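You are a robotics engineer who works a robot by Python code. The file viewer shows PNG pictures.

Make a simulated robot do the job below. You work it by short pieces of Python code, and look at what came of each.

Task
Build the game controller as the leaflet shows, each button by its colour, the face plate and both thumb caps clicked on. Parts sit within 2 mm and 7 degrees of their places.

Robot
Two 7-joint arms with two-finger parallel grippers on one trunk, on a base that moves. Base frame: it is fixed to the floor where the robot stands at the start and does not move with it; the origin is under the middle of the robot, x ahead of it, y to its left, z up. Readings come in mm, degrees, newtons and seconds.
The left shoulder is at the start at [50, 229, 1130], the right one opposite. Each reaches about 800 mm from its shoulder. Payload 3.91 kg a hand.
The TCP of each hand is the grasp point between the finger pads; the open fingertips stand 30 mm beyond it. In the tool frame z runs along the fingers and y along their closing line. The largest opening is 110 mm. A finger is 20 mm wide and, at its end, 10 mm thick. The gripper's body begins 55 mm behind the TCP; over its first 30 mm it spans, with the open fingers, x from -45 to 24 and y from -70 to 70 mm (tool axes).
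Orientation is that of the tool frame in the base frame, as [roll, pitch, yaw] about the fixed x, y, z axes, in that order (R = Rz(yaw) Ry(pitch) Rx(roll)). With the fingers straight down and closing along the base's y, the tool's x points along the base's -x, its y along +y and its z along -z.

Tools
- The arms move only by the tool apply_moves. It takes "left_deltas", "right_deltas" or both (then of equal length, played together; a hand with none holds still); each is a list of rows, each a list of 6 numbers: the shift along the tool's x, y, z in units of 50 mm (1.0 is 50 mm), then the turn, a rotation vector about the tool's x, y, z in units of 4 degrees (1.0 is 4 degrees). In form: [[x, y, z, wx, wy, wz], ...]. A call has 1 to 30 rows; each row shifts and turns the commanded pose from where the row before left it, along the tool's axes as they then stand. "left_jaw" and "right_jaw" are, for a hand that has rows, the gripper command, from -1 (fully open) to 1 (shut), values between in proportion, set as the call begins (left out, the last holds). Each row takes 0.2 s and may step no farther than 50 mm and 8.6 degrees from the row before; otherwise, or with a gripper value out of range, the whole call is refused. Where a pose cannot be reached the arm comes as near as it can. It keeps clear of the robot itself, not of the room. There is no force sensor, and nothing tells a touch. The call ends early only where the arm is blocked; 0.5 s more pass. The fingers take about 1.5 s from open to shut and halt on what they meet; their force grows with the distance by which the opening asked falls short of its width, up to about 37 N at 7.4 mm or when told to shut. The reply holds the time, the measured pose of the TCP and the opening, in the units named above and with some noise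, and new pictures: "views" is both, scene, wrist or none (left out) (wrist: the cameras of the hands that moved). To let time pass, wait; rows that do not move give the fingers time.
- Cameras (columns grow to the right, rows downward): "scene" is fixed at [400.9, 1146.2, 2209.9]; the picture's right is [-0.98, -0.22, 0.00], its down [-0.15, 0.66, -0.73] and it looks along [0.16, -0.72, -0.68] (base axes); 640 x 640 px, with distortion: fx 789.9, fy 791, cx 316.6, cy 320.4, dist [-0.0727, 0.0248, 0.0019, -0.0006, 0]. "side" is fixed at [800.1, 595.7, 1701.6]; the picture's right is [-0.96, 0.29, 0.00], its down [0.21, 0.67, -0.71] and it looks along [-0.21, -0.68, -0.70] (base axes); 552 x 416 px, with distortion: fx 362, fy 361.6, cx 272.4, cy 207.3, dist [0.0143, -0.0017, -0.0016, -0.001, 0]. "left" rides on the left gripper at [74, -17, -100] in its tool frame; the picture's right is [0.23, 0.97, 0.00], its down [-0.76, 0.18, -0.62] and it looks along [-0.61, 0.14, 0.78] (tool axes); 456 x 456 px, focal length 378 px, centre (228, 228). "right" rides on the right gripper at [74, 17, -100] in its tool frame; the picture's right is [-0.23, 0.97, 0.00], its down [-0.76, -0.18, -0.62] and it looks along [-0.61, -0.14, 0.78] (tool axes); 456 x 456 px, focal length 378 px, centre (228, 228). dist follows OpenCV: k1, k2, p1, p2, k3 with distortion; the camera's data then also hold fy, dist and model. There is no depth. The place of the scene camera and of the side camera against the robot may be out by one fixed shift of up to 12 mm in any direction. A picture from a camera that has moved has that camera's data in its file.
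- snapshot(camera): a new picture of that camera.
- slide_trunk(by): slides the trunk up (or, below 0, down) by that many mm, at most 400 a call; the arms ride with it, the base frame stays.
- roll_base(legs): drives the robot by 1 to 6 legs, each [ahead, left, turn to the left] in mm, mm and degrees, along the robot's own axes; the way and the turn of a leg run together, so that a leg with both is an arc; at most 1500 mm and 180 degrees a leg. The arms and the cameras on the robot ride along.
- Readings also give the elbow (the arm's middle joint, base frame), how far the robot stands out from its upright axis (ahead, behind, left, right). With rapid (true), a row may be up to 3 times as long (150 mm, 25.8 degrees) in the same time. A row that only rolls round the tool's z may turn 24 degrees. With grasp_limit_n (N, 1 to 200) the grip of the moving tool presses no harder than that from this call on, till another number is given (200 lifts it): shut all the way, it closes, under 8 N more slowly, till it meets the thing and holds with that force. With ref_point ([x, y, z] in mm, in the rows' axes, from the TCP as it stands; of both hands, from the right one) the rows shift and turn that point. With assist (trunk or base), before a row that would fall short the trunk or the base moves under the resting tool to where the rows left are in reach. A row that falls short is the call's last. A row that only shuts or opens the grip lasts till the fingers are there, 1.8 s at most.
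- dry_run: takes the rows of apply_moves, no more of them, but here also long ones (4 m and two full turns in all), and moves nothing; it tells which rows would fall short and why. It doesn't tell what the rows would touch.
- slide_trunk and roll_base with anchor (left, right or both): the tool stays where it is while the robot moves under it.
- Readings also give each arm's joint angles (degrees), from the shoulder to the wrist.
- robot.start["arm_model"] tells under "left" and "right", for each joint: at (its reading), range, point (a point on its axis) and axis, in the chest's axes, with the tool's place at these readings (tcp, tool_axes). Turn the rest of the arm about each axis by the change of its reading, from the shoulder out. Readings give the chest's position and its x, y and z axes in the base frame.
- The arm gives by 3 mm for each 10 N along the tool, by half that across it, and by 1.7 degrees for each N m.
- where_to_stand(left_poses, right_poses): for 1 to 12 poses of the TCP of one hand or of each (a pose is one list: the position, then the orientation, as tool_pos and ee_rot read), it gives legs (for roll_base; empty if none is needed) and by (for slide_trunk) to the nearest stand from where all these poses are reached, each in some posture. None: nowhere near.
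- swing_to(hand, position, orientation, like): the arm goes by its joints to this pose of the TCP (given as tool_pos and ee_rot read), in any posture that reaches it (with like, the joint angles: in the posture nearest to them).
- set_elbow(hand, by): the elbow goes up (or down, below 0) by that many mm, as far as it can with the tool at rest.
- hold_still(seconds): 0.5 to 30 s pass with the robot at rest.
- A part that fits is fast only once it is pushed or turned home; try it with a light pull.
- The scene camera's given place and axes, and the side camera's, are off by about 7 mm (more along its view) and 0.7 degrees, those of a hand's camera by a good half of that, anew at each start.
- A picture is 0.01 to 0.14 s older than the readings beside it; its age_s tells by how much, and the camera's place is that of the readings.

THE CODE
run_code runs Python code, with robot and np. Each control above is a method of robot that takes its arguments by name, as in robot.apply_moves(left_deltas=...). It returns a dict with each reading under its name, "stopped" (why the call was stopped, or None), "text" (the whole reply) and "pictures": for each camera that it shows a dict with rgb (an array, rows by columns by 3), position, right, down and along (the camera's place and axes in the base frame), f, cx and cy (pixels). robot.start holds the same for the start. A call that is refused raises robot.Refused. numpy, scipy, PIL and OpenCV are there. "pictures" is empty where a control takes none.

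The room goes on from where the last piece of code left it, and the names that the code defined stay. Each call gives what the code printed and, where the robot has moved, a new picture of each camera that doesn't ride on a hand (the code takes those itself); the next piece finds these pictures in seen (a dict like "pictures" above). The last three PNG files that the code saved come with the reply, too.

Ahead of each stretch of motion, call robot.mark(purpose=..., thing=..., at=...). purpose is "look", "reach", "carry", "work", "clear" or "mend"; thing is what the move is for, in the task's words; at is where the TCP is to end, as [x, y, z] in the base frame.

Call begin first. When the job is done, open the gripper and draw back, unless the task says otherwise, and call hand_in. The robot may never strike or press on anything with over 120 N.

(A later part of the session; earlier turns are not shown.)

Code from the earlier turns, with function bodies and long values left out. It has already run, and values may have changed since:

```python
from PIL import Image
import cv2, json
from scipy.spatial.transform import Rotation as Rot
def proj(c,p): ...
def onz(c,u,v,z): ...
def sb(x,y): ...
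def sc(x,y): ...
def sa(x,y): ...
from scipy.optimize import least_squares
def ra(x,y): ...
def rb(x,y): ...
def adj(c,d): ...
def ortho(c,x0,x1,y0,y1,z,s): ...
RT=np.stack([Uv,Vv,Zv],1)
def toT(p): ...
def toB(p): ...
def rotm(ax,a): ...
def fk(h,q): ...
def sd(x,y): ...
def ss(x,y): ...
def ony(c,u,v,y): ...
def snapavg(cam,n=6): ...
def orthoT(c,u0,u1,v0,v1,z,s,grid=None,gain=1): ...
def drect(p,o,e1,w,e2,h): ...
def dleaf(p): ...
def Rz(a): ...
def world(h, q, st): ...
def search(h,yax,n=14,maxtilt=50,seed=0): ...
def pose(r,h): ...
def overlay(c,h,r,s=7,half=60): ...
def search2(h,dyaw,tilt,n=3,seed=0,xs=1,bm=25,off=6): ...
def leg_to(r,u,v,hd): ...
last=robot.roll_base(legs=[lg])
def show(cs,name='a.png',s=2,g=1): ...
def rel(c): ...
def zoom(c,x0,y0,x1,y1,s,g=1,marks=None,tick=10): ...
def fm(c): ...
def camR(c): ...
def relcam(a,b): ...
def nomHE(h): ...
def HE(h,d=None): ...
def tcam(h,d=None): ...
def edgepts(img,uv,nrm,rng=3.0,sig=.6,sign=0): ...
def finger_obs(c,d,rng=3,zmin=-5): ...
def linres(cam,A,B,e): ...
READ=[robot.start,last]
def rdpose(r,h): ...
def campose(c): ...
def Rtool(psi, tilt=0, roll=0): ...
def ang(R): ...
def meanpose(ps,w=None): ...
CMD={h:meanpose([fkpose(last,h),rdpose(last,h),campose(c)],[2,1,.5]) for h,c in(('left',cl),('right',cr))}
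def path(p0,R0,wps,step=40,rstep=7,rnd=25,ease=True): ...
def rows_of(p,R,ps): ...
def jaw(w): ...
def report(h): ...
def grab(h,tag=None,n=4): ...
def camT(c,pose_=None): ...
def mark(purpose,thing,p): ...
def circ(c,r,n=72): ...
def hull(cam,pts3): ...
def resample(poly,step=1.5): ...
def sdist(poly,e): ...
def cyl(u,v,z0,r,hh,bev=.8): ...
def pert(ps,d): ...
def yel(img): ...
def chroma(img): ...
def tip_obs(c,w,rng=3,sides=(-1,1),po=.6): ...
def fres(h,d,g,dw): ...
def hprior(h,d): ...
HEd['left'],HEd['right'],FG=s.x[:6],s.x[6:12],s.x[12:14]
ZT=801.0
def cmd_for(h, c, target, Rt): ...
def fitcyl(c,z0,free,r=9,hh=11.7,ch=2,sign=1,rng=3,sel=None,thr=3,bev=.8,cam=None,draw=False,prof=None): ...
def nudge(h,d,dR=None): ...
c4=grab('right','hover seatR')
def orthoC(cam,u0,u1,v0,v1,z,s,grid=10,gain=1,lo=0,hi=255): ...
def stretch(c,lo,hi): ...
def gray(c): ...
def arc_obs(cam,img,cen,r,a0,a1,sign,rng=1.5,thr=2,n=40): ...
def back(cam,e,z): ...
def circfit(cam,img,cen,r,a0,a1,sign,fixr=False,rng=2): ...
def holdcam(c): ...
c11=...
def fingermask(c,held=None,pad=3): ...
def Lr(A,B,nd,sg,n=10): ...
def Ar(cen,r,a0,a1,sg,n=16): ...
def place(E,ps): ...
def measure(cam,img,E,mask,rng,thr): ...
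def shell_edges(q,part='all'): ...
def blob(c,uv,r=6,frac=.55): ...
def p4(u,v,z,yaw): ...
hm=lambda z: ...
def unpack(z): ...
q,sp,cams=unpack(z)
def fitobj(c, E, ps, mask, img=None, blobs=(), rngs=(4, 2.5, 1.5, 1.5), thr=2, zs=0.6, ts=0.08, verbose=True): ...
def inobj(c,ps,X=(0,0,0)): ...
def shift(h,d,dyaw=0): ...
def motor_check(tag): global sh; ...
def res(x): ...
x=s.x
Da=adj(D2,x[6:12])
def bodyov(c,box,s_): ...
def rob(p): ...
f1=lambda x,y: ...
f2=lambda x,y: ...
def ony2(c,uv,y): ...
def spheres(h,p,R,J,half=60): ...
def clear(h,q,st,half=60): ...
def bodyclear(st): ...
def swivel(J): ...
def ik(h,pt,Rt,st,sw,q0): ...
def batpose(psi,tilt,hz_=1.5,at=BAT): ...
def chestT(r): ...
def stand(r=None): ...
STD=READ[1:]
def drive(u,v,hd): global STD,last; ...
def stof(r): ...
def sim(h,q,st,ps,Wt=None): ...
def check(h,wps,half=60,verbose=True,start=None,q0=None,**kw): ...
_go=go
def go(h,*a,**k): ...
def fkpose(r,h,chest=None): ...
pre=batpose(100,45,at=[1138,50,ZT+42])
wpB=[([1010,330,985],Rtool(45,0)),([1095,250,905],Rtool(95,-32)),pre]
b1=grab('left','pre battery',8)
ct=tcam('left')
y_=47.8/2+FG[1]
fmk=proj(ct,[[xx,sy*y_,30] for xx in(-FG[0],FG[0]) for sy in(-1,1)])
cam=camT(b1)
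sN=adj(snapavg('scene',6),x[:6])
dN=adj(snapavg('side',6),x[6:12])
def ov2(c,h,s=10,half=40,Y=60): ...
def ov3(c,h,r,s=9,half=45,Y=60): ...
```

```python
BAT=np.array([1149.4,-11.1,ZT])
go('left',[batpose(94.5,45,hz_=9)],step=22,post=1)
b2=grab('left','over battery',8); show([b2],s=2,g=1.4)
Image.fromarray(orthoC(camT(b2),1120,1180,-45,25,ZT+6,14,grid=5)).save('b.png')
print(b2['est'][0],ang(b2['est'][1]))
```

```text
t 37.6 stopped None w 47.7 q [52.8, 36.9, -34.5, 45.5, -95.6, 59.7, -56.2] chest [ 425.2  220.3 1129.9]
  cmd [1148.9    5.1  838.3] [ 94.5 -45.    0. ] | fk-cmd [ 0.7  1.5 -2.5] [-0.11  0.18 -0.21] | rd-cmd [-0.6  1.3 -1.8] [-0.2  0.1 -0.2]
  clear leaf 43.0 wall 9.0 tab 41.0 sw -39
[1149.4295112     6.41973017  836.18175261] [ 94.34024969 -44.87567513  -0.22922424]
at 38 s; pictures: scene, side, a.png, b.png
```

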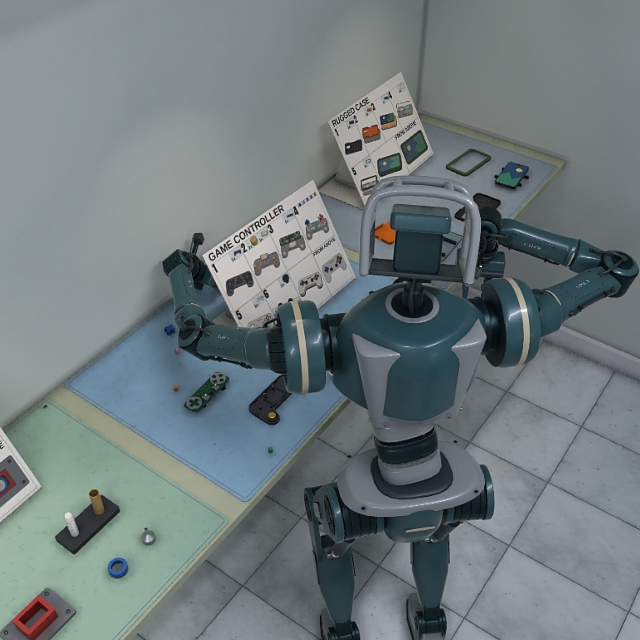

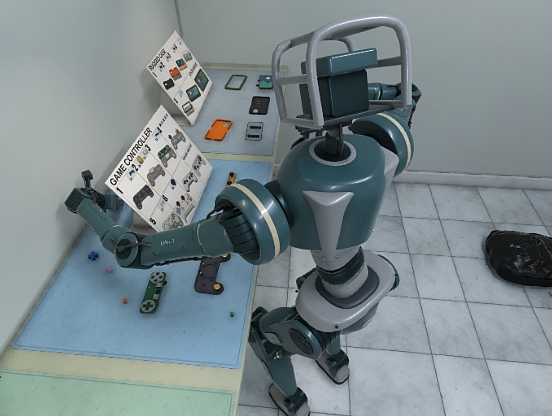

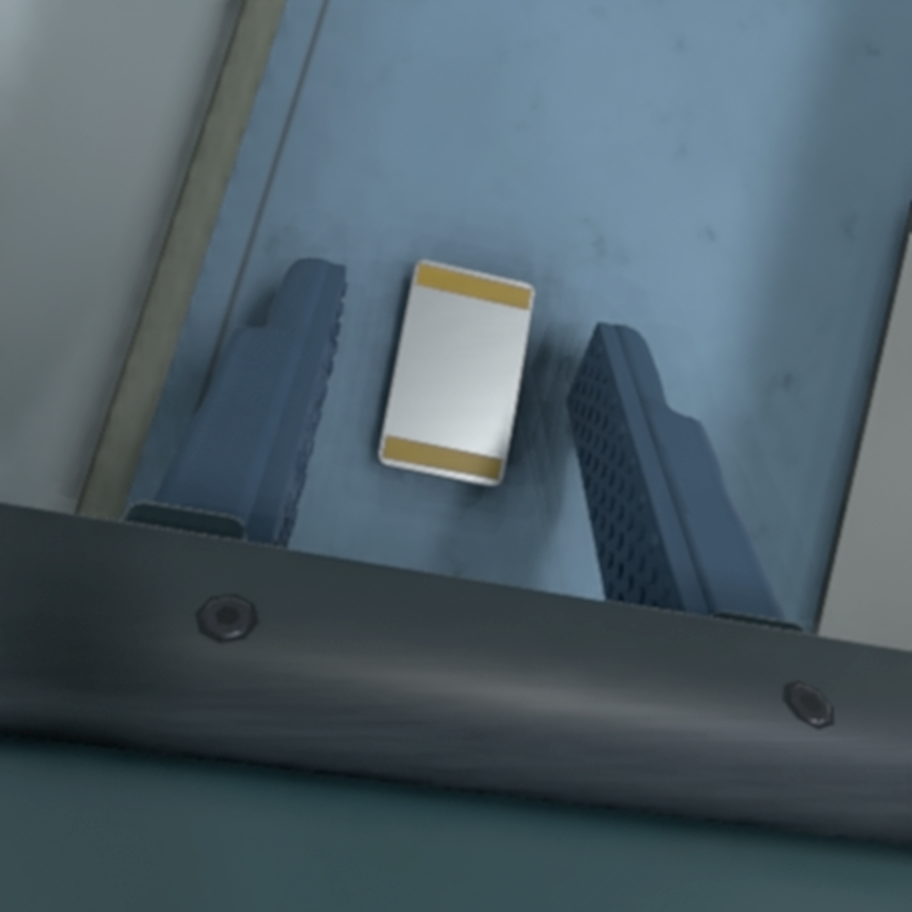

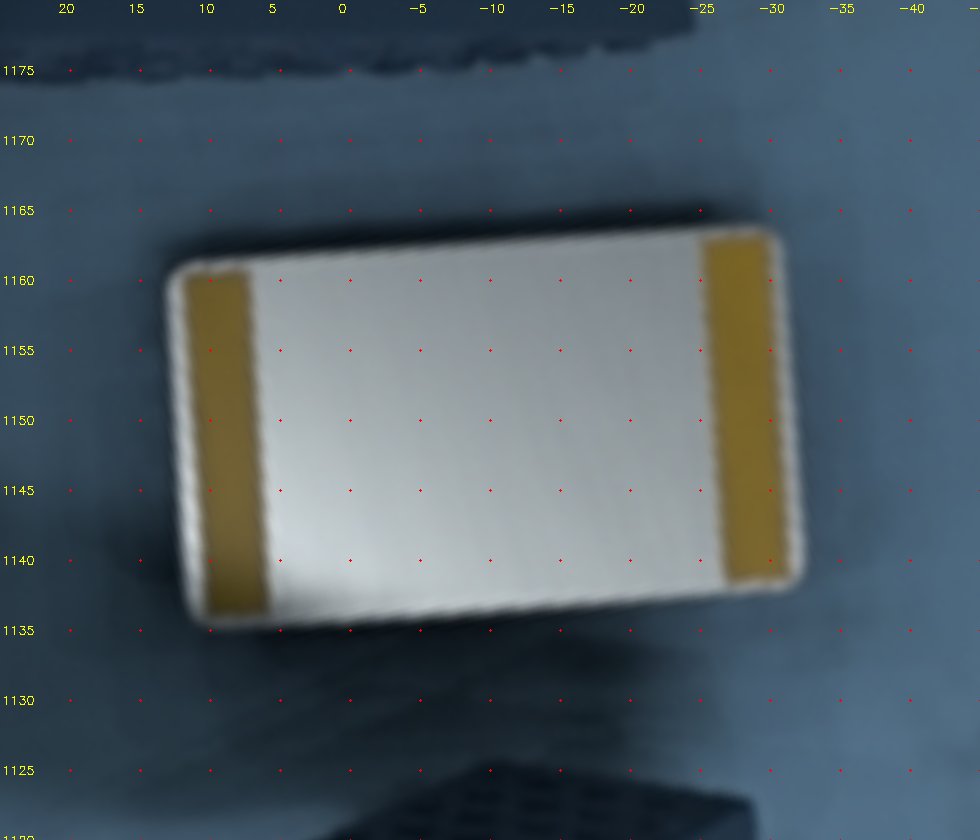

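```python
go('left',[shift('left',[-1.0,-2.0,-4.3])],step=3,ease=False)
b3=grab('left','at battery',6);p_,R_=b3['est'];print('corner',(p_+R_@[-10,0,30]).round(1))
go('left',[],w=0,lim=16,post=1)
b4=grab('left','hold battery',8);p_,R_=b4['est'];print('corner',(p_+R_@[-10,0,30]).round(1))
Image.fromarray(np.hstack([zoom(b,150,110,320,260,5,1.3) for b in(b3,b4)])).save('a.png')
```

```text
t 38.3 stopped None w 47.7 q [52.8, 36.4, -34.6, 45.0, -95.6, 59.2, -56.5] chest [ 425.1  220.4 1129.9]
  cmd [1147.9    3.1  834. ] [ 94.5 -45.    0. ] | fk-cmd [ 0.9  0.5 -1. ] [-0.16  0.03 -0.29] | rd-cmd [ 0.7  0.1 -0.3] [-0.2 -0.1 -0.2]
  clear leaf 41.0 wall 10.0 tab 38.0 sw -39
corner [1150.   -10.6  804.9]
t 40.1 stopped None w 24.9 q [52.8, 36.4, -34.6, 45.0, -95.7, 59.2, -56.4] chest [ 425.1  220.4 1129.9]
  cmd [1147.9    3.1  834. ] [ 94.5 -45.    0. ] | fk-cmd [ 1.   0.7 -1.2] [-0.09  0.1  -0.28] | rd-cmd [ 0.7  0.1 -0.3] [-0.2  0.1 -0.2]
  clear leaf 41.0 wall 10.0 tab 38.0 sw -39
corner [1150.   -10.5  804.8]
at 40 s; pictures: scene, side, a.png
```

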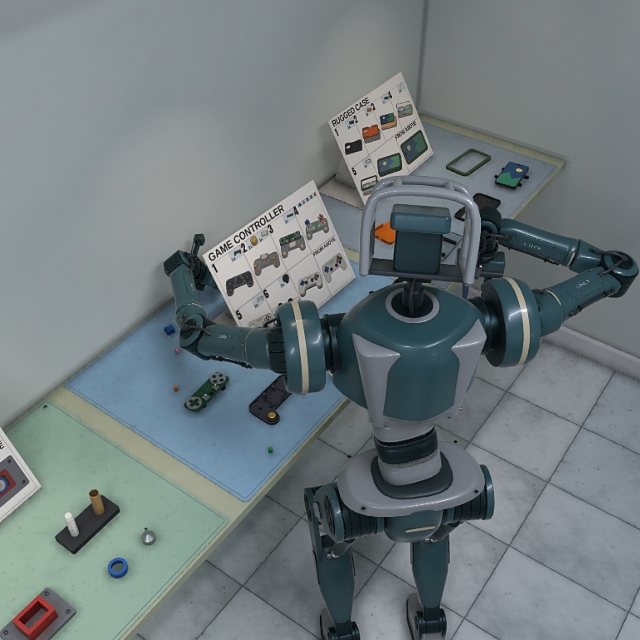

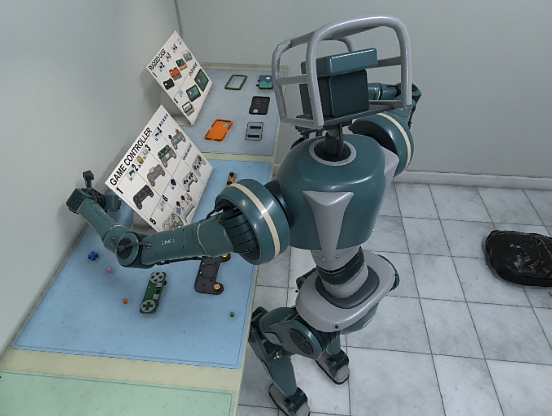

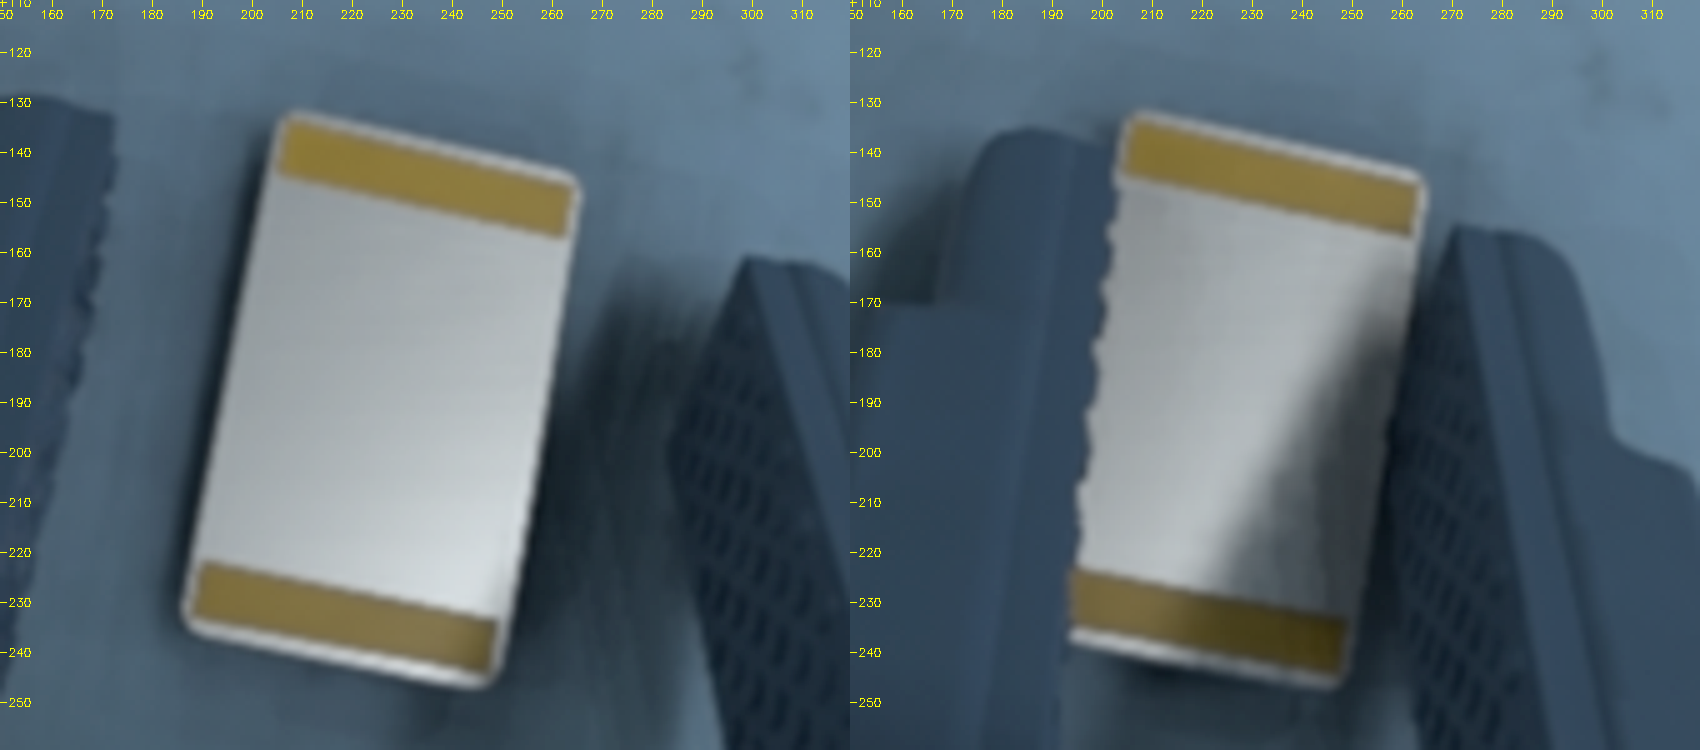

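```python
BP=dict(yi=16.,yo=21.,L=22.,W=13.1,H=6.)
def bat_edges(q):
    E=[];X=[1,0,0];Y=np.array([0,1,0])
    for s in(-1,1):
        E+=[Lr([-11,s*q['yi'],q['H']],[11,s*q['yi'],q['H']],s*Y,-1,14),Lr([-11,s*q['yo'],q['H']],[11,s*q['yo'],q['H']],s*Y,1,14),Lr([s*q['W'],-14,q['H']-.5],[s*q['W'],14,q['H']-.5],np.array(X)*s,-1,14)]
    return np.vstack(E)
def fitparams(vs,fn,q0,keys,poses,img,rngs=(3,2,1.5,1.5),thr=2,pr=2,shared=True,blobs=None):
    q0=dict(q0);nk=len(keys);n=len(vs);z=np.r_[[q0[k] for k in keys],np.zeros(6*n)];z0=z.copy()
    cams=[camT(c,c['est']) for c,m in vs];ims=[img(c) for c,m in vs]
    def un(z):
        q=dict(q0);q.update(zip(keys,z[:nk]));return q,[pert(poses[i],z[nk+6*i:nk+6*i+6]) for i in range(n)]
    for rg in rngs:
        q,ps=un(z);M=[measure(cams[i],ims[i],place(fn(q),ps[i]),vs[i][1],rg,thr) for i in range(n)]
        def rs(z):
            q,ps=un(z);E=fn(q);r=[]
            for i in range(n):
                e,nn,ok=M[i];r+=list((((proj(cams[i],place(E,ps[i])[:,:3])-e)*nn).sum(1)/.4)[ok])
                if blobs:
                    for fX,uv in blobs[i]: r+=list((proj(cams[i],ps[i][0]+ps[i][1]@np.array(fX(q)))[0]-uv)/.3)
            d=z[nk:].reshape(n,6)
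            if shared: r+=list(((d-d.mean(0))[:,[0,1,5]]/[.7,.7,.1]).ravel())
            return np.r_[r,(z[:nk]-z0[:nk])/pr,(d/[8,8,.6,.12,.12,8]).ravel()]
        s=least_squares(rs,z,loss='soft_l1');z=s.x
    q,ps=un(z);sg=np.sqrt(np.diag(np.linalg.inv(s.jac.T@s.jac)))
    print({k:(round(float(q[k]),2),round(float(sg[i]),2)) for i,k in enumerate(keys)},'rms',round(np.std(s.fun)*.4,2))
    for i in range(n):
        print('  ',vs[i][0]['tag'],M[i][2].sum(),ps[i][0].round(2),Rot.from_matrix(ps[i][1]).as_euler('ZYX',degrees=True).round(2));vs[i][0]['pts']=proj(cams[i],place(fn(q),ps[i])[M[i][2],:3])
    return q,ps
blue=lambda c:c['rgb'][...,2].astype(np.float32)
BP,bps=fitparams([(b,fingermask(b)) for b in(b1,b2,b3,b4)],bat_edges,BP,['yi','yo','W'],[p4(1149.4,-10.4,ZT,3.9)]*4,blue)
def inhand(c,ps): p,R=c['est'];return R.T@(ps[0]-p),R.T@ps[1]
HB=inhand(b4,bps[3]);print(HB[0])
mark('carry','battery',[761,251,832])
go('left',[shift('left',[0,0,8]),shift('left',[-8,40,30])],step=18,rnd=6)
b5=grab('left','lifted battery',6)
def held(c,Hh): p,R=c['est'];return p+R@Hh[0],R@Hh[1]
pb=fitobj(b5,bat_edges(BP),held(b5,HB),fingermask(b5),img=blue(b5),ts=3,zs=2);print(inhand(b5,pb)[0])
Image.fromarray(np.hstack([zoom(b,150,110,320,260,5,1.3) for b in(b4,b5)])).save('a.png')
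```

```text
{'yi': (16.24, 0.04), 'yo': (20.94, 0.05), 'W': (13.19, 0.04)} rms 0.15
   pre battery 84 [1149.51  -11.38  800.74] [ 3.91 -0.02  0.01]
   over battery 84 [1149.44   -9.81  800.88] [ 3.91 -0.01  0.01]
   at battery 84 [1149.54  -10.36  801.26] [ 3.92 -0.01  0.01]
   hold battery 52 [1149.89  -10.03  801.49] [ 3.97  0.01 -0.01]
[-12.63524278   0.12101365  31.98548514]
t 41.5 stopped None w 24.9 q [47.3, 45.5, -32.8, 59.3, -93.6, 61.5, -49.9] chest [ 425.1  220.4 1129.9]
  cmd [1139.9   43.1  864. ] [ 94.5 -45.    0. ] | fk-cmd [ 0.3  1.1 -1.8] [-0.02  0.1  -0.18] | rd-cmd [ 0.1  0.8 -1. ] [-0.1  0.  -0.3]
  clear leaf 55.0 wall 19.0 tab 68.0 sw -34
  fit n 51 rms 0.1 pose [1140.93   30.51  830.83] [ 4.31 -0.31 -0.33] sig [4.99 0.49 0.97 1.66 1.55 0.44]
[-12.66948499   0.12124794  32.08828065]
at 42 s; pictures: scene, side, a.png
```

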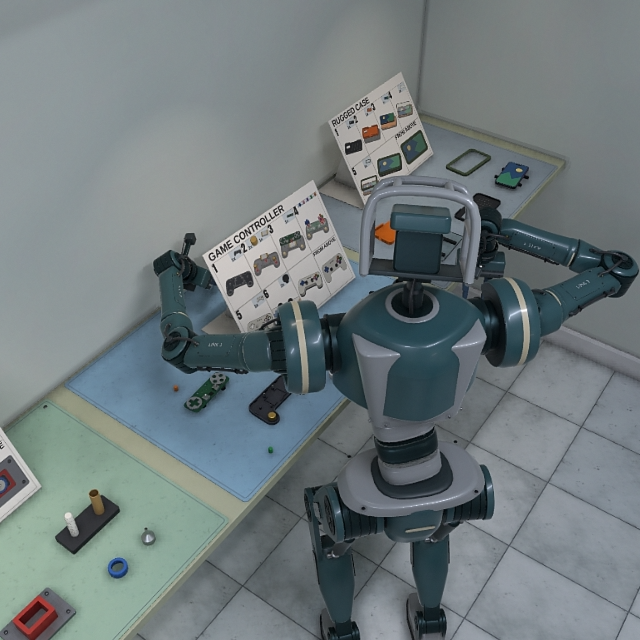

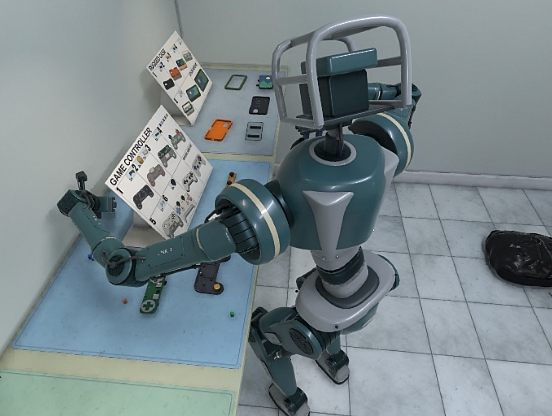

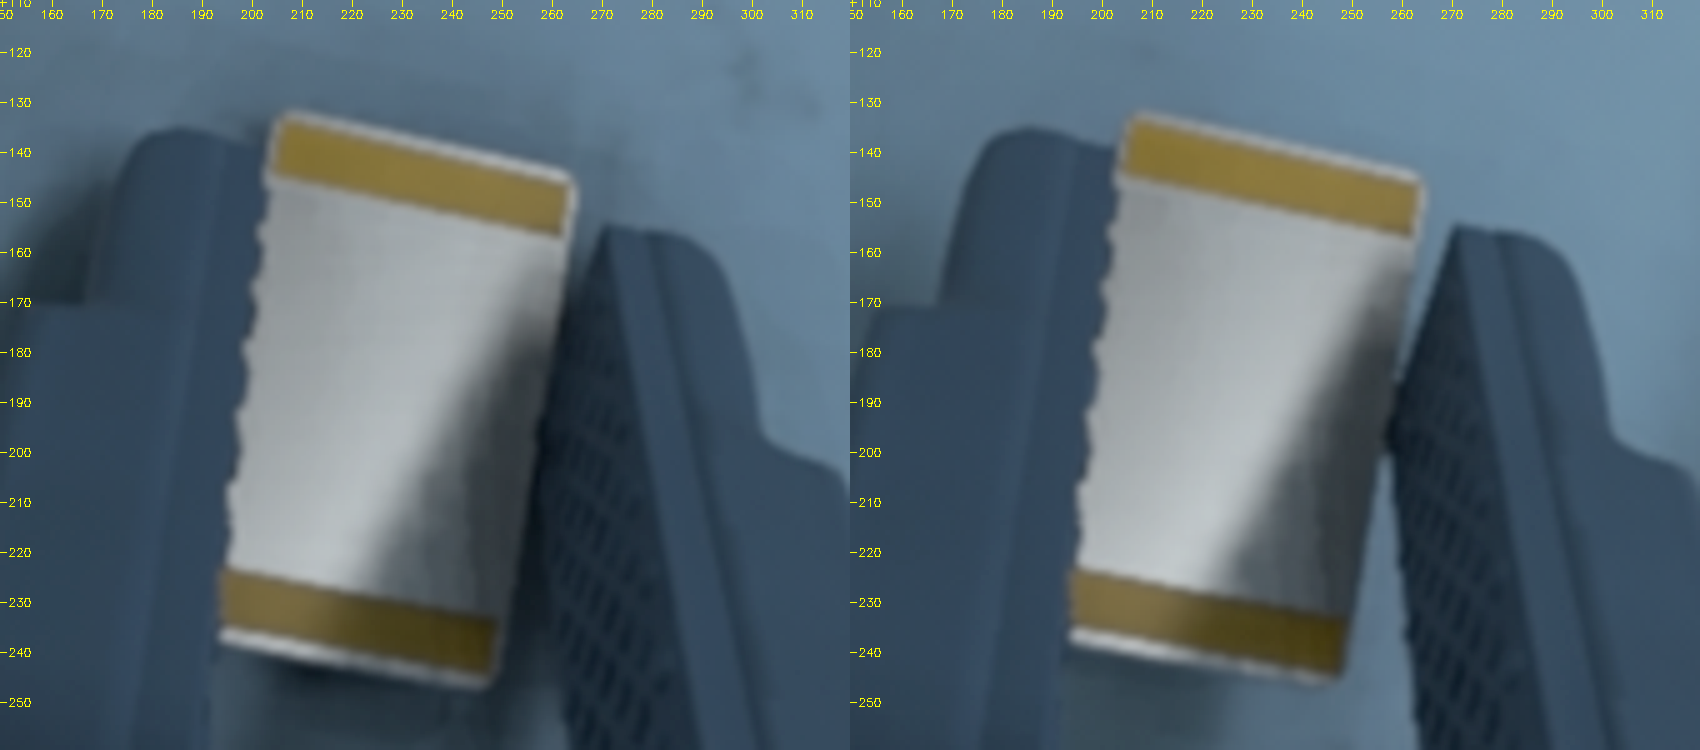

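```python
def check2(h,wps,cz,start,q0,every=1,**kw):
    st=stof(last);st[3]=cz;p,R,_=world(h,q0,st)
    q0=sim(h,q0,st,path(p,R,[start],step=10))[-1]
    ps=path(*start,wps,**kw);qs=sim(h,q0,st,ps)
    for i,((p,R),q) in enumerate(zip(ps,qs)):
        a,b,c=clear(h,q,st);J=world(h,q,st)[2]
        if i%every==0 or i==len(ps)-1: print(p.round(),ang(R).round(),q.round(),'sw',round(swivel(J)),'el',J[3].round(),'leaf',a.min().round(),'wall',b.min().round(),'tab',c.min().round())
    return ps[-1],qs[-1]
out=([1070,285,900],Rtool(92,-45))
e_,q_=check('left',[([1120,190,890],Rtool(94,-45)),out],rnd=30)
print()
e_,q_=check2('left',[([800,262,890],Rtool(89.4,-45)),([761,251,835],Rtool(89.4,-45))],1275,out,q_,2)
print('pcb');e_,q_=check2('left',[([775,260,880],Rtool(89.4,-38)),([902,324,880],Rtool(92)),([902,324,840],Rtool(92)),([902,324,880],Rtool(92)),([768,237,880],Rtool(89.4)),([768,237,842],Rtool(89.4))],1275,e_,q_,3)
print('dpad');e_,q_=check2('left',[([768,237,880],Rtool(89.4)),([1000,300,890],Rtool(40)),([1127,212,870],Rtool(10)),([1127,212,836],Rtool(10)),([1127,212,870],Rtool(10)),([1000,280,880],Rtool(5)),([770,283,875],Rtool(0)),([770,283,845],Rtool(0))],1275,e_,q_,3)
```

```text
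[1137.   64.  868.] [ 94. -45.  -0.] [ 45.  49. -31.  63. -92.  62. -49.] sw -32 leaf 63.0 65 wall 22.0 tab 73.0
[1132.  101.  874.] [ 94. -45.   0.] [ 39.  55. -28.  69. -88.  62. -50.] sw -28 leaf 79.0 62 wall 27.0 tab 80.0
[1127.  139.  881.] [ 94. -45.  -0.] [ 33.  61. -25.  74. -83.  62. -51.] sw -24 leaf 92.0 72 wall 32.0 tab 86.0
[1121.  176.  887.] [ 94. -45.  -0.] [ 25.  67. -21.  77. -77.  61. -54.] sw -18 leaf 100.0 96 wall 38.0 tab 93.0
[1108.  212.  892.] [ 94. -45.  -0.] [ 13.  74. -15.  82. -68.  58. -57.] sw -9 leaf 109.0 122 wall 50.0 tab 98.0
[1091.  246.  896.] [ 93. -45.   0.] [-20.  88.   4.  86. -48.  48. -68.] sw 11 leaf 118.0 141 wall 67.0 tab 101.0
[1076.  273.  899.] [ 92. -45.  -0.] [-33.  76.  29.  89. -62.  59. -63.] sw -4 leaf 133.0 143 wall 81.0 tab 104.0
[1070.  285.  900.] [ 92. -45.   0.] [-35.  73.  33.  90. -65.  62. -63.] sw -8 leaf 140.0 146 wall 87.0 tab 105.0

[1049.  283.  899.] [ 92. -45.  -0.] [-19.  65.   3.  81. -64.  50. -79.] sw -2 el [ 806.  561. 1146.] leaf 131.0 wall 108.0 tab 105.0
[972. 277. 896.] [ 91. -45.   0.] [-41.  64.  14.  98. -67.  39. -74.] sw 5 el [ 773.  595. 1165.] leaf 114.0 wall 185.0 tab 102.0
[895. 270. 894.] [ 90. -45.  -0.] [-56.  62.  19. 113. -76.  30. -67.] sw 11 el [ 744.  616. 1180.] leaf 127.0 wall 261.0 tab 99.0
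[818. 263. 890.] [ 90. -45.  -0.] [-65.  61.  16. 124. -92.  19. -55.] sw 20 el [ 730.  627. 1197.] leaf 142.0 wall 337.0 tab 96.0
[769. 253. 846.] [ 89. -45.  -0.] [ -56.   53.   -0.  122. -110.   18.  -48.] sw 17 el [ 697.  622. 1153.] leaf 145.0 wall 387.0 tab 51.0
[761. 251. 835.] [ 89. -45.  -0.] [ -54.   51.   -3.  120. -112.   18.  -49.] sw 15 el [ 689.  619. 1143.] leaf 144.0 wall 394.0 tab 40.0
pcb
[767. 255. 855.] [ 89. -42.   0.] [ -57.   49.    4.  125. -118.   25.  -42.] sw 10 el [ 679.  625. 1149.] leaf 148.0 wall 388.0 tab 64.0
[828. 287. 880.] [ 91. -22.   0.] [ -55.   57.   15.  129. -125.   51.  -23.] sw 2 el [ 722.  618. 1163.] leaf 133.0 wall 328.0 tab 111.0
[895. 320. 878.] [92. -2.  0.] [ -39.   71.    6.  119. -121.   67.  -15.] sw 6 el [ 798.  587. 1185.] leaf 76.0 wall 261.0 tab 124.0
[845. 287. 880.] [91. -0.  0.] [ -26.   66.   -9.  127. -130.   77.   -6.] sw -4 el [ 797.  572. 1151.] leaf 87.0 wall 311.0 tab 127.0
[768. 237. 855.] [89. -0.  0.] [ -15.   51.  -27.  130. -147.   88.    1.] sw -28 el [ 764.  536. 1074.] leaf 110.0 wall 388.0 tab 102.0
[768. 237. 842.] [89. -0.  0.] [ -15.   50.  -28.  128. -148.   86.    0.] sw -28 el [ 761.  535. 1071.] leaf 104.0 wall 388.0 tab 89.0
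dpad
[768. 237. 864.] [89. -0.  0.] [ -15.   51.  -26.  132. -146.   89.    1.] sw -28 el [ 767.  537. 1077.] leaf 113.0 wall 387.0 tab 111.0
[861. 262. 884.] [70. -0.  0.] [ -13.   66.  -19.  124. -128.   79.  -26.] sw -7 el [ 815.  551. 1143.] leaf 70.0 wall 293.0 tab 131.0
[959. 289. 888.] [49. -0.  0.] [  -6.   72.  -18.  107. -115.   74.  -63.] sw 0 el [ 836.  547. 1171.] leaf 56.0 wall 200.0 tab 135.0
[1051.  265.  882.] [28. -0.  0.] [  17.   60.  -26.   84. -118.   81. -100.] sw -15 el [ 856.  487. 1126.] leaf 27.0 wall 118.0 tab 129.0
[1126.  212.  854.] [10. -0.  0.] [  40.   44.  -35.   50. -125.   79. -133.] sw -28 el [ 884.  377. 1110.] leaf 54.0 wall 40.0 tab 101.0
[1029.  264.  878.] [ 6. -0.  0.] [  15.   63.  -29.   89. -116.   78. -117.] sw -10 el [ 855.  500. 1136.] leaf 57.0 wall 137.0 tab 125.0
[913. 281. 878.] [ 3. -0.  0.] [  -5.   75.  -28.  115. -119.   69.  -98.] sw 6 el [ 841.  548. 1186.] leaf 59.0 wall 253.0 tab 125.0
[794. 283. 876.] [ 1. -0.  0.] [ -14.   74.  -33.  133. -136.   70.  -80.] sw 6 el [ 828.  559. 1179.] leaf 131.0 wall 340.0 tab 123.0
[770. 283. 845.] [ 0. -0.  0.] [ -15.   68.  -37.  131. -144.   71.  -79.] sw 1 el [ 811.  559. 1148.] leaf 136.0 wall 357.0 tab 92.0
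at 42 s; pictures: none, as the robot has not moved
```

```python
go('left',[([1112,195,890],Rtool(94,-45))],step=36)
b6=grab('left','out with battery',6)
def slide(by,anchor):
    global last
    z0=last['chest position'][2]; last=robot.slide_trunk(by=by,anchor=anchor) if anchor else robot.slide_trunk(by=by); READ.append(last);STD.append(last);dz=last['chest position'][2]-z0
    for h in('left','right'):
        if h!=anchor: CMD[h]=(CMD[h][0]+[0,0,dz],CMD[h][1])
        report(h)
slide(140,'left')
b7=grab('left','trunk up',6);show([b6,b7],s=2,g=1.3)
```

```text
t 43.1 stopped None w 24.9 q [18.1, 69.9, -15.9, 80.1, -74.0, 59.5, -54.6] chest [ 425.1  220.4 1129.7]
  cmd [1112.  195.  890.] [ 94. -45.  -0.] | fk-cmd [ 1.  -1.  -1.8] [ 0.06 -0.22 -0.05] | rd-cmd [ 1.1 -1.6 -1.8] [ 0.1 -0.2  0.1]
  clear leaf 102.0 wall 46.0 tab 93.0 sw -15
t 46.5 stopped the arm was blocked (the scanner: something stands in the trunk's way); the commanded pose is now the measured one w 24.9 q [16.5, 59.6, -19.0, 68.9, -75.9, 55.1, -66.7] chest [ 424.9  220.3 1234.3]
  cmd [1112.  195.  890.] [ 94. -45.  -0.] | fk-cmd [ 0.6 -1.4 -1.8] [ 0.17 -0.13  0.17] | rd-cmd [ 1.4 -1.7 -2.2] [ 0.3 -0.1  0.1]
t 46.5 stopped the arm was blocked (the scanner: something stands in the trunk's way); the commanded pose is now the measured one w 33.9 q [80.3, 68.6, -69.0, 132.2, -84.6, 100.9, -100.1] chest [ 424.9  220.3 1234.3]
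  cmd [ 475.3 -194.1 1086.4] [-61.65  -0.01   0.29] | fk-cmd [0.2 0.2 3.2] [-0.    0.11  0.01] | rd-cmd [ 0.1 -0.3  2.8] [-0.05  0.01  0.01]
at 47 s; pictures: scene, side, a.png
```

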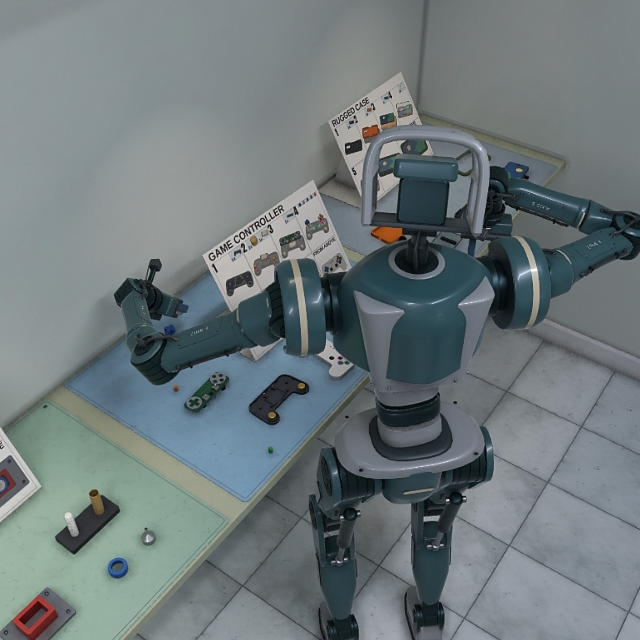

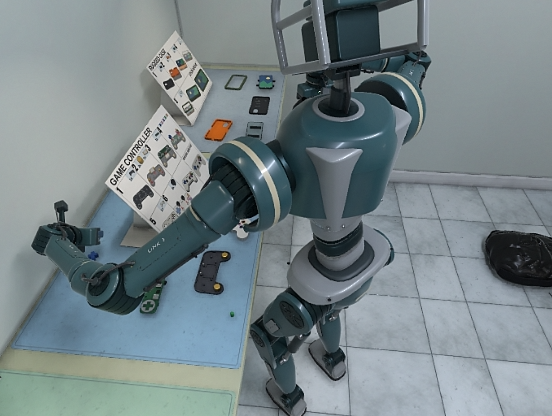

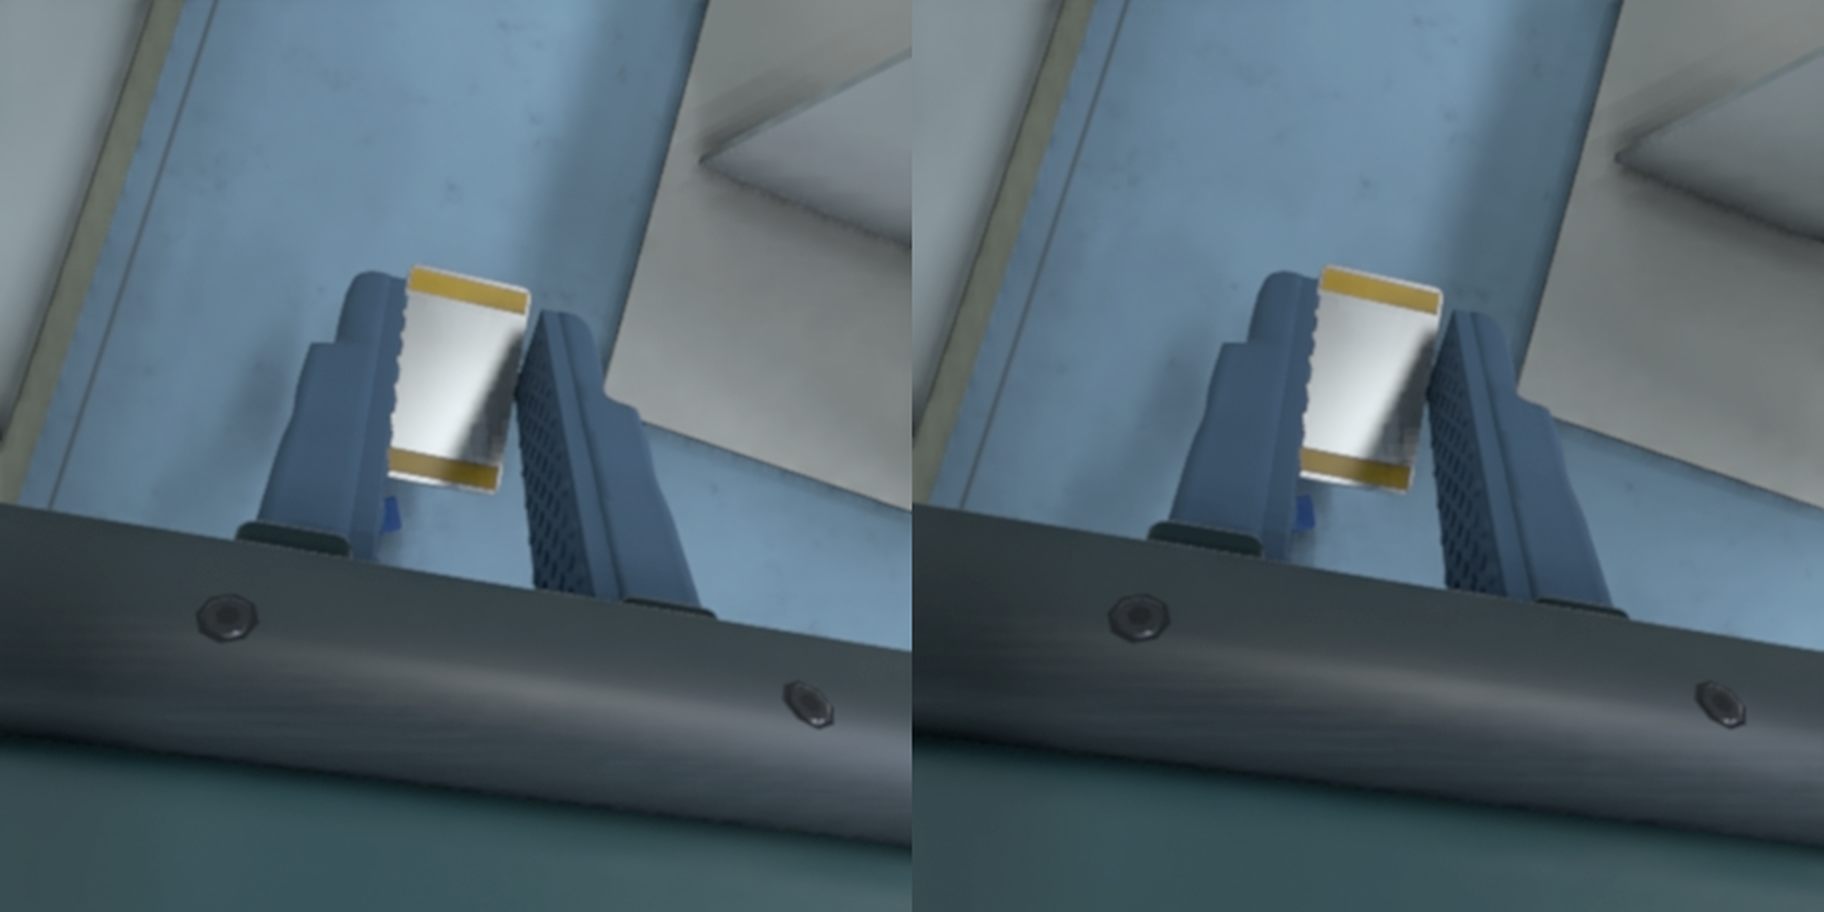

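```python
print(last['text'])
csB2=drive(398,228,-42)
c=csB2['left'];print(inhand(c,fitobj(c,bat_edges(BP),held(c,HB),fingermask(c),img=blue(c),ts=3,zs=2))[0])
wpb=[([1040,290,895],Rtool(93,-45)),([800,262,885],Rtool(89.8,-45)),([761.3,251,858],Rtool(89.8,-45))]
e_,q_=check('left',wpb,rnd=30)
go('left',wpb+[([761.3,251,835],Rtool(89.8,-45))],dry=True,rnd=30)
```

```text
time_s: 46.5
left_tool_pos: [1104.7, -237.9, 887.8]
left_ee_rot: [179.9, -45.1, -107.7]
left_gripper_width: 24.9
left_joint angles: [16.5, 59.6, -19.0, 68.9, -75.9, 55.1, -66.7]
left_elbow: [970.6, 128.2, 1086.0]
right_tool_pos: [368.0, -358.3, 1089.2]
right_ee_rot: [179.7, 0.0, 96.3]
right_gripper_width: 33.9
right_joint angles: [80.3, 68.6, -69.0, 132.2, -84.6, 100.9, -100.1]
right_elbow: [73.4, -318.3, 1218.2]
trunk travel left (down, up): [-457.0, 46.0]
robot x, y, heading: [476.4, 44.4, -67.2]
stands out: [539.0, 295.0, 616.0, 575.0]
chest position: [476.5, 45.1, 1234.3]
chest axes: [[0.3871, -0.9221, 0.0], [0.9221, 0.3871, 0.0], [0.0, 0.0, 1.0]]
stopped: the arm was blocked (the scanner: something stands in the trunk's way); the commanded pose is now the measured one
[-24.9, -13.1, 3.2] None [398.3 227.5 -41.9] t 47.9
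left [1086.5  240.6  888.2] [ 97.45 -45.16   0.1 ]
right [ 472.2 -183.3 1088.6] [-58.39   0.08   0.35]
  fit n 51 rms 0.12 pose [1088.12  226.96  856.88] [ 7.08 -0.01 -0.07] sig [4.96 0.7  1.   1.64 1.54 0.45]
[-12.5019239    0.12148089  31.8240559 ]
[1073.  255.  890.] [ 96. -45.   0.] [ 11.  63. -16.  73. -73.  54. -68.] sw -13 leaf 118.0 134 wall 87.0 tab 95.0
[1046.  279.  893.] [ 94. -45.   0.] [ -1.  68. -10.  79. -67.  52. -71.] sw -6 leaf 128.0 129 wall 112.0 tab 99.0
[1011.  287.  894.] [ 93. -45.   0.] [-16.  72.  -3.  88. -62.  46. -72.] sw 2 leaf 126.0 116 wall 146.0 tab 99.0
[975. 282. 892.] [ 92. -45.   0.] [-30.  74.   6.  96. -62.  40. -70.] sw 7 leaf 119.0 99 wall 182.0 tab 98.0
[939. 278. 891.] [ 92. -45.  -0.] [-42.  73.  14. 104. -65.  36. -67.] sw 9 leaf 120.0 90 wall 218.0 tab 96.0
[903. 274. 889.] [ 91. -45.   0.] [-51.  71.  19. 111. -71.  32. -63.] sw 10 leaf 126.0 90 wall 254.0 tab 95.0
[867. 270. 888.] [ 91. -45.  -0.] [-58.  70.  22. 118. -78.  28. -57.] sw 12 leaf 134.0 84 wall 289.0 tab 93.0
[831. 266. 886.] [ 90. -45.  -0.] [-63.  69.  22. 124. -86.  24. -50.] sw 15 leaf 139.0 89 wall 325.0 tab 92.0
[796. 260. 879.] [ 90. -45.   0.] [ -64.   69.   18.  128. -100.   19.  -40.] sw 18 leaf 147.0 101 wall 360.0 tab 84.0
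[771. 254. 865.] [ 90. -45.  -0.] [ -58.   65.    9.  129. -112.   20.  -32.] sw 15 leaf 150.0 107 wall 384.0 tab 70.0
[761. 251. 858.] [ 90. -45.   0.] [ -56.   63.    5.  129. -116.   22.  -31.] sw 12 leaf 152.0 111 wall 394.0 tab 63.0
11 every row is in reach
at 48 s; pictures: scene, side
```

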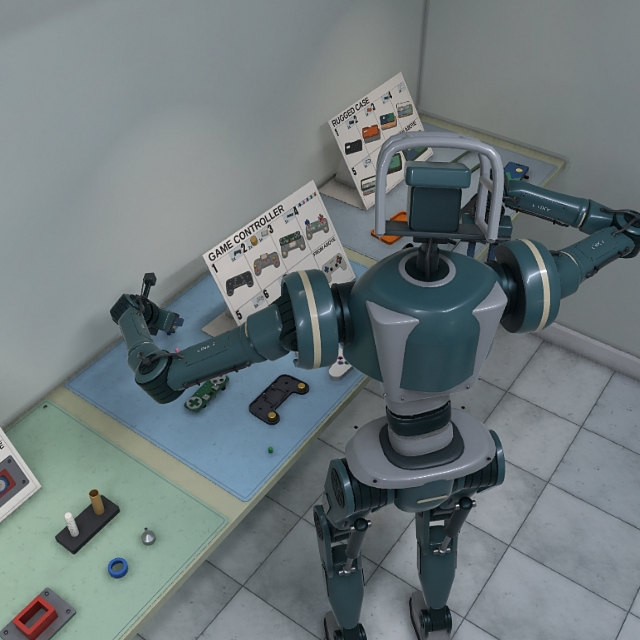

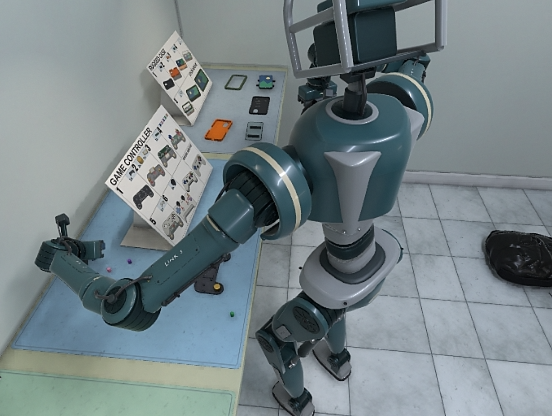

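```python
mark('carry','battery',[761.3,251,835])
go('left',[([1040,285,895],Rtool(93,-45)),([805,270,882],Rtool(89.8,-45)),([761.3,256,858],Rtool(89.8,-45))],rnd=30,post=1)
b8=grab('left','hover bay',10);show([b8],s=2.5,g=1.6)
```

```text
t 50.4 stopped None w 24.9 q [-54.2, 50.1, 10.1, 129.0, -109.8, 32.5, -44.8] chest [ 398.9  226.3 1232.4]
  cmd [761.3 256.  858. ] [ 89.8 -45.    0. ] | fk-cmd [-1.  -0.4 -1.8] [ 0.19 -0.29  0.21] | rd-cmd [-0.7 -1.7 -1.1] [ 0.2 -0.3  0.1]
  clear leaf 154.0 wall 395.0 tab 61.0 sw 0
at 50 s; pictures: scene, side, a.png
```

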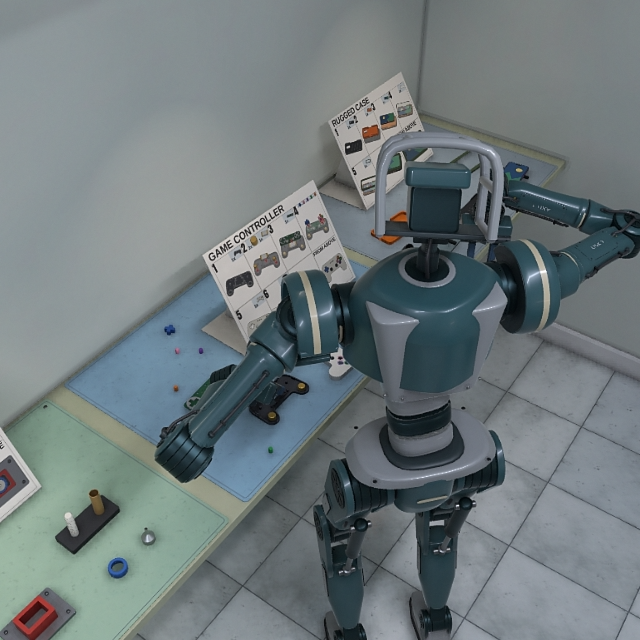

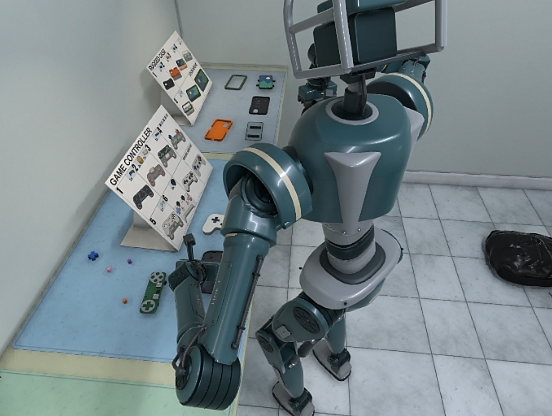

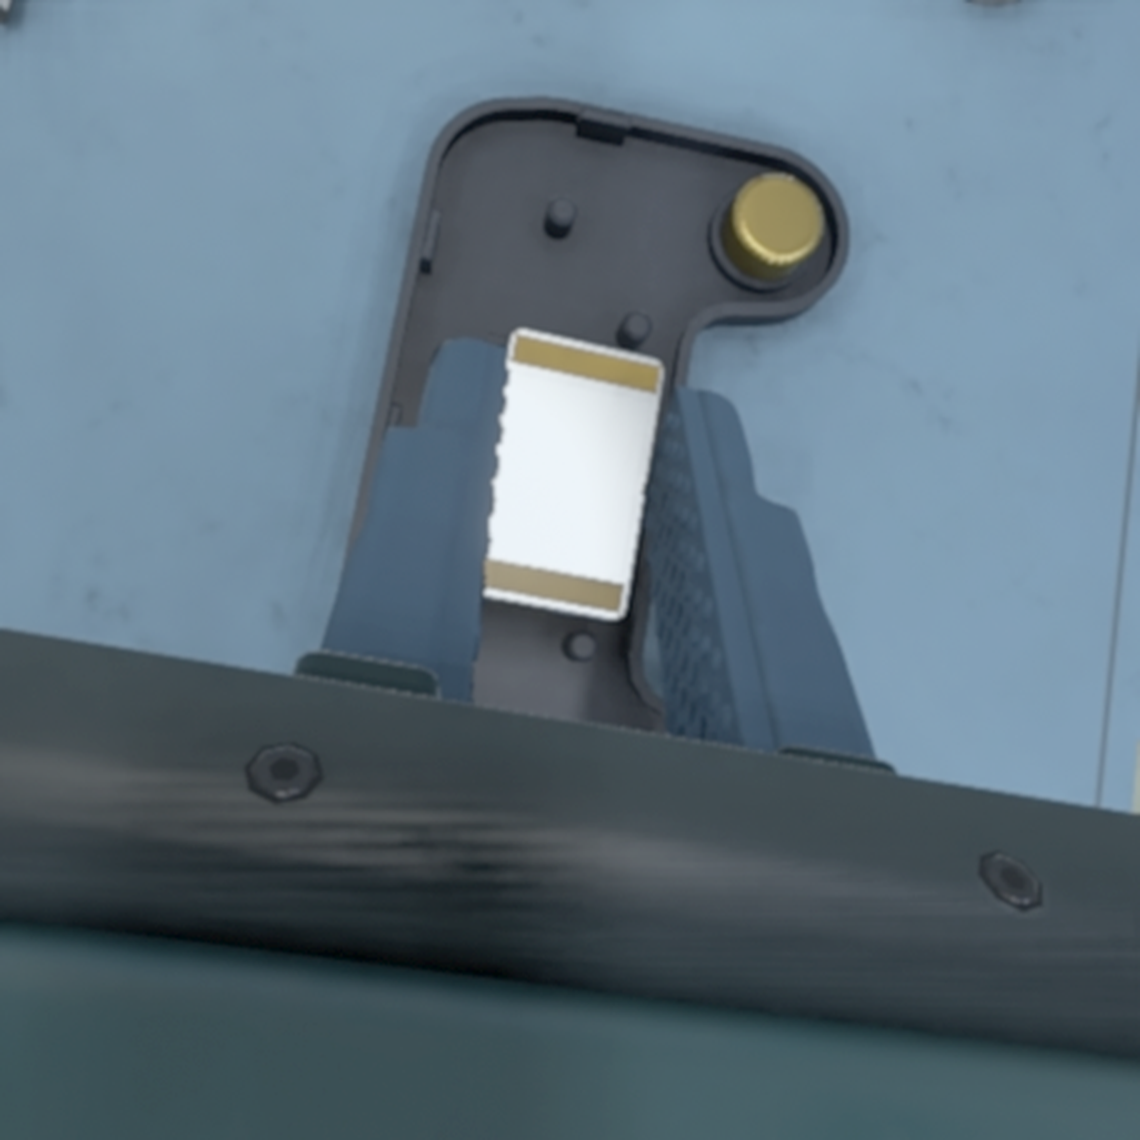

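```python
def objcam(c,ps,pose_=None):
    cam=camT(c,pose_ if pose_ is not None else c['est']);p,R=ps
    return {**cam,'position':R.T@(cam['position']-p),'right':R.T@cam['right'],'down':R.T@cam['down'],'along':R.T@cam['along']}
sh0=p4(761.6,235.8,ZT,-.65)
Image.fromarray(np.vstack([orthoC(objcam(b8,sh0),-58,40,-82,50,6.75,10,hi=170,gain=1.2)])).save('a.png')
Image.fromarray(np.vstack([orthoC(objcam(c11,sp[1],c11['fit']),-25,40,-82,82,9,9,hi=130,gain=1.2),orthoC(objcam(c4,sp[0],c4['fit']),-25,40,-82,82,9,9,hi=130,gain=1.2)])).save('b.png')
print(objcam(b8,sh0)['position'])
```

```text
[ 17.00799825  40.30965727 179.7811073 ]
at 50 s; pictures: a.png, b.png
```

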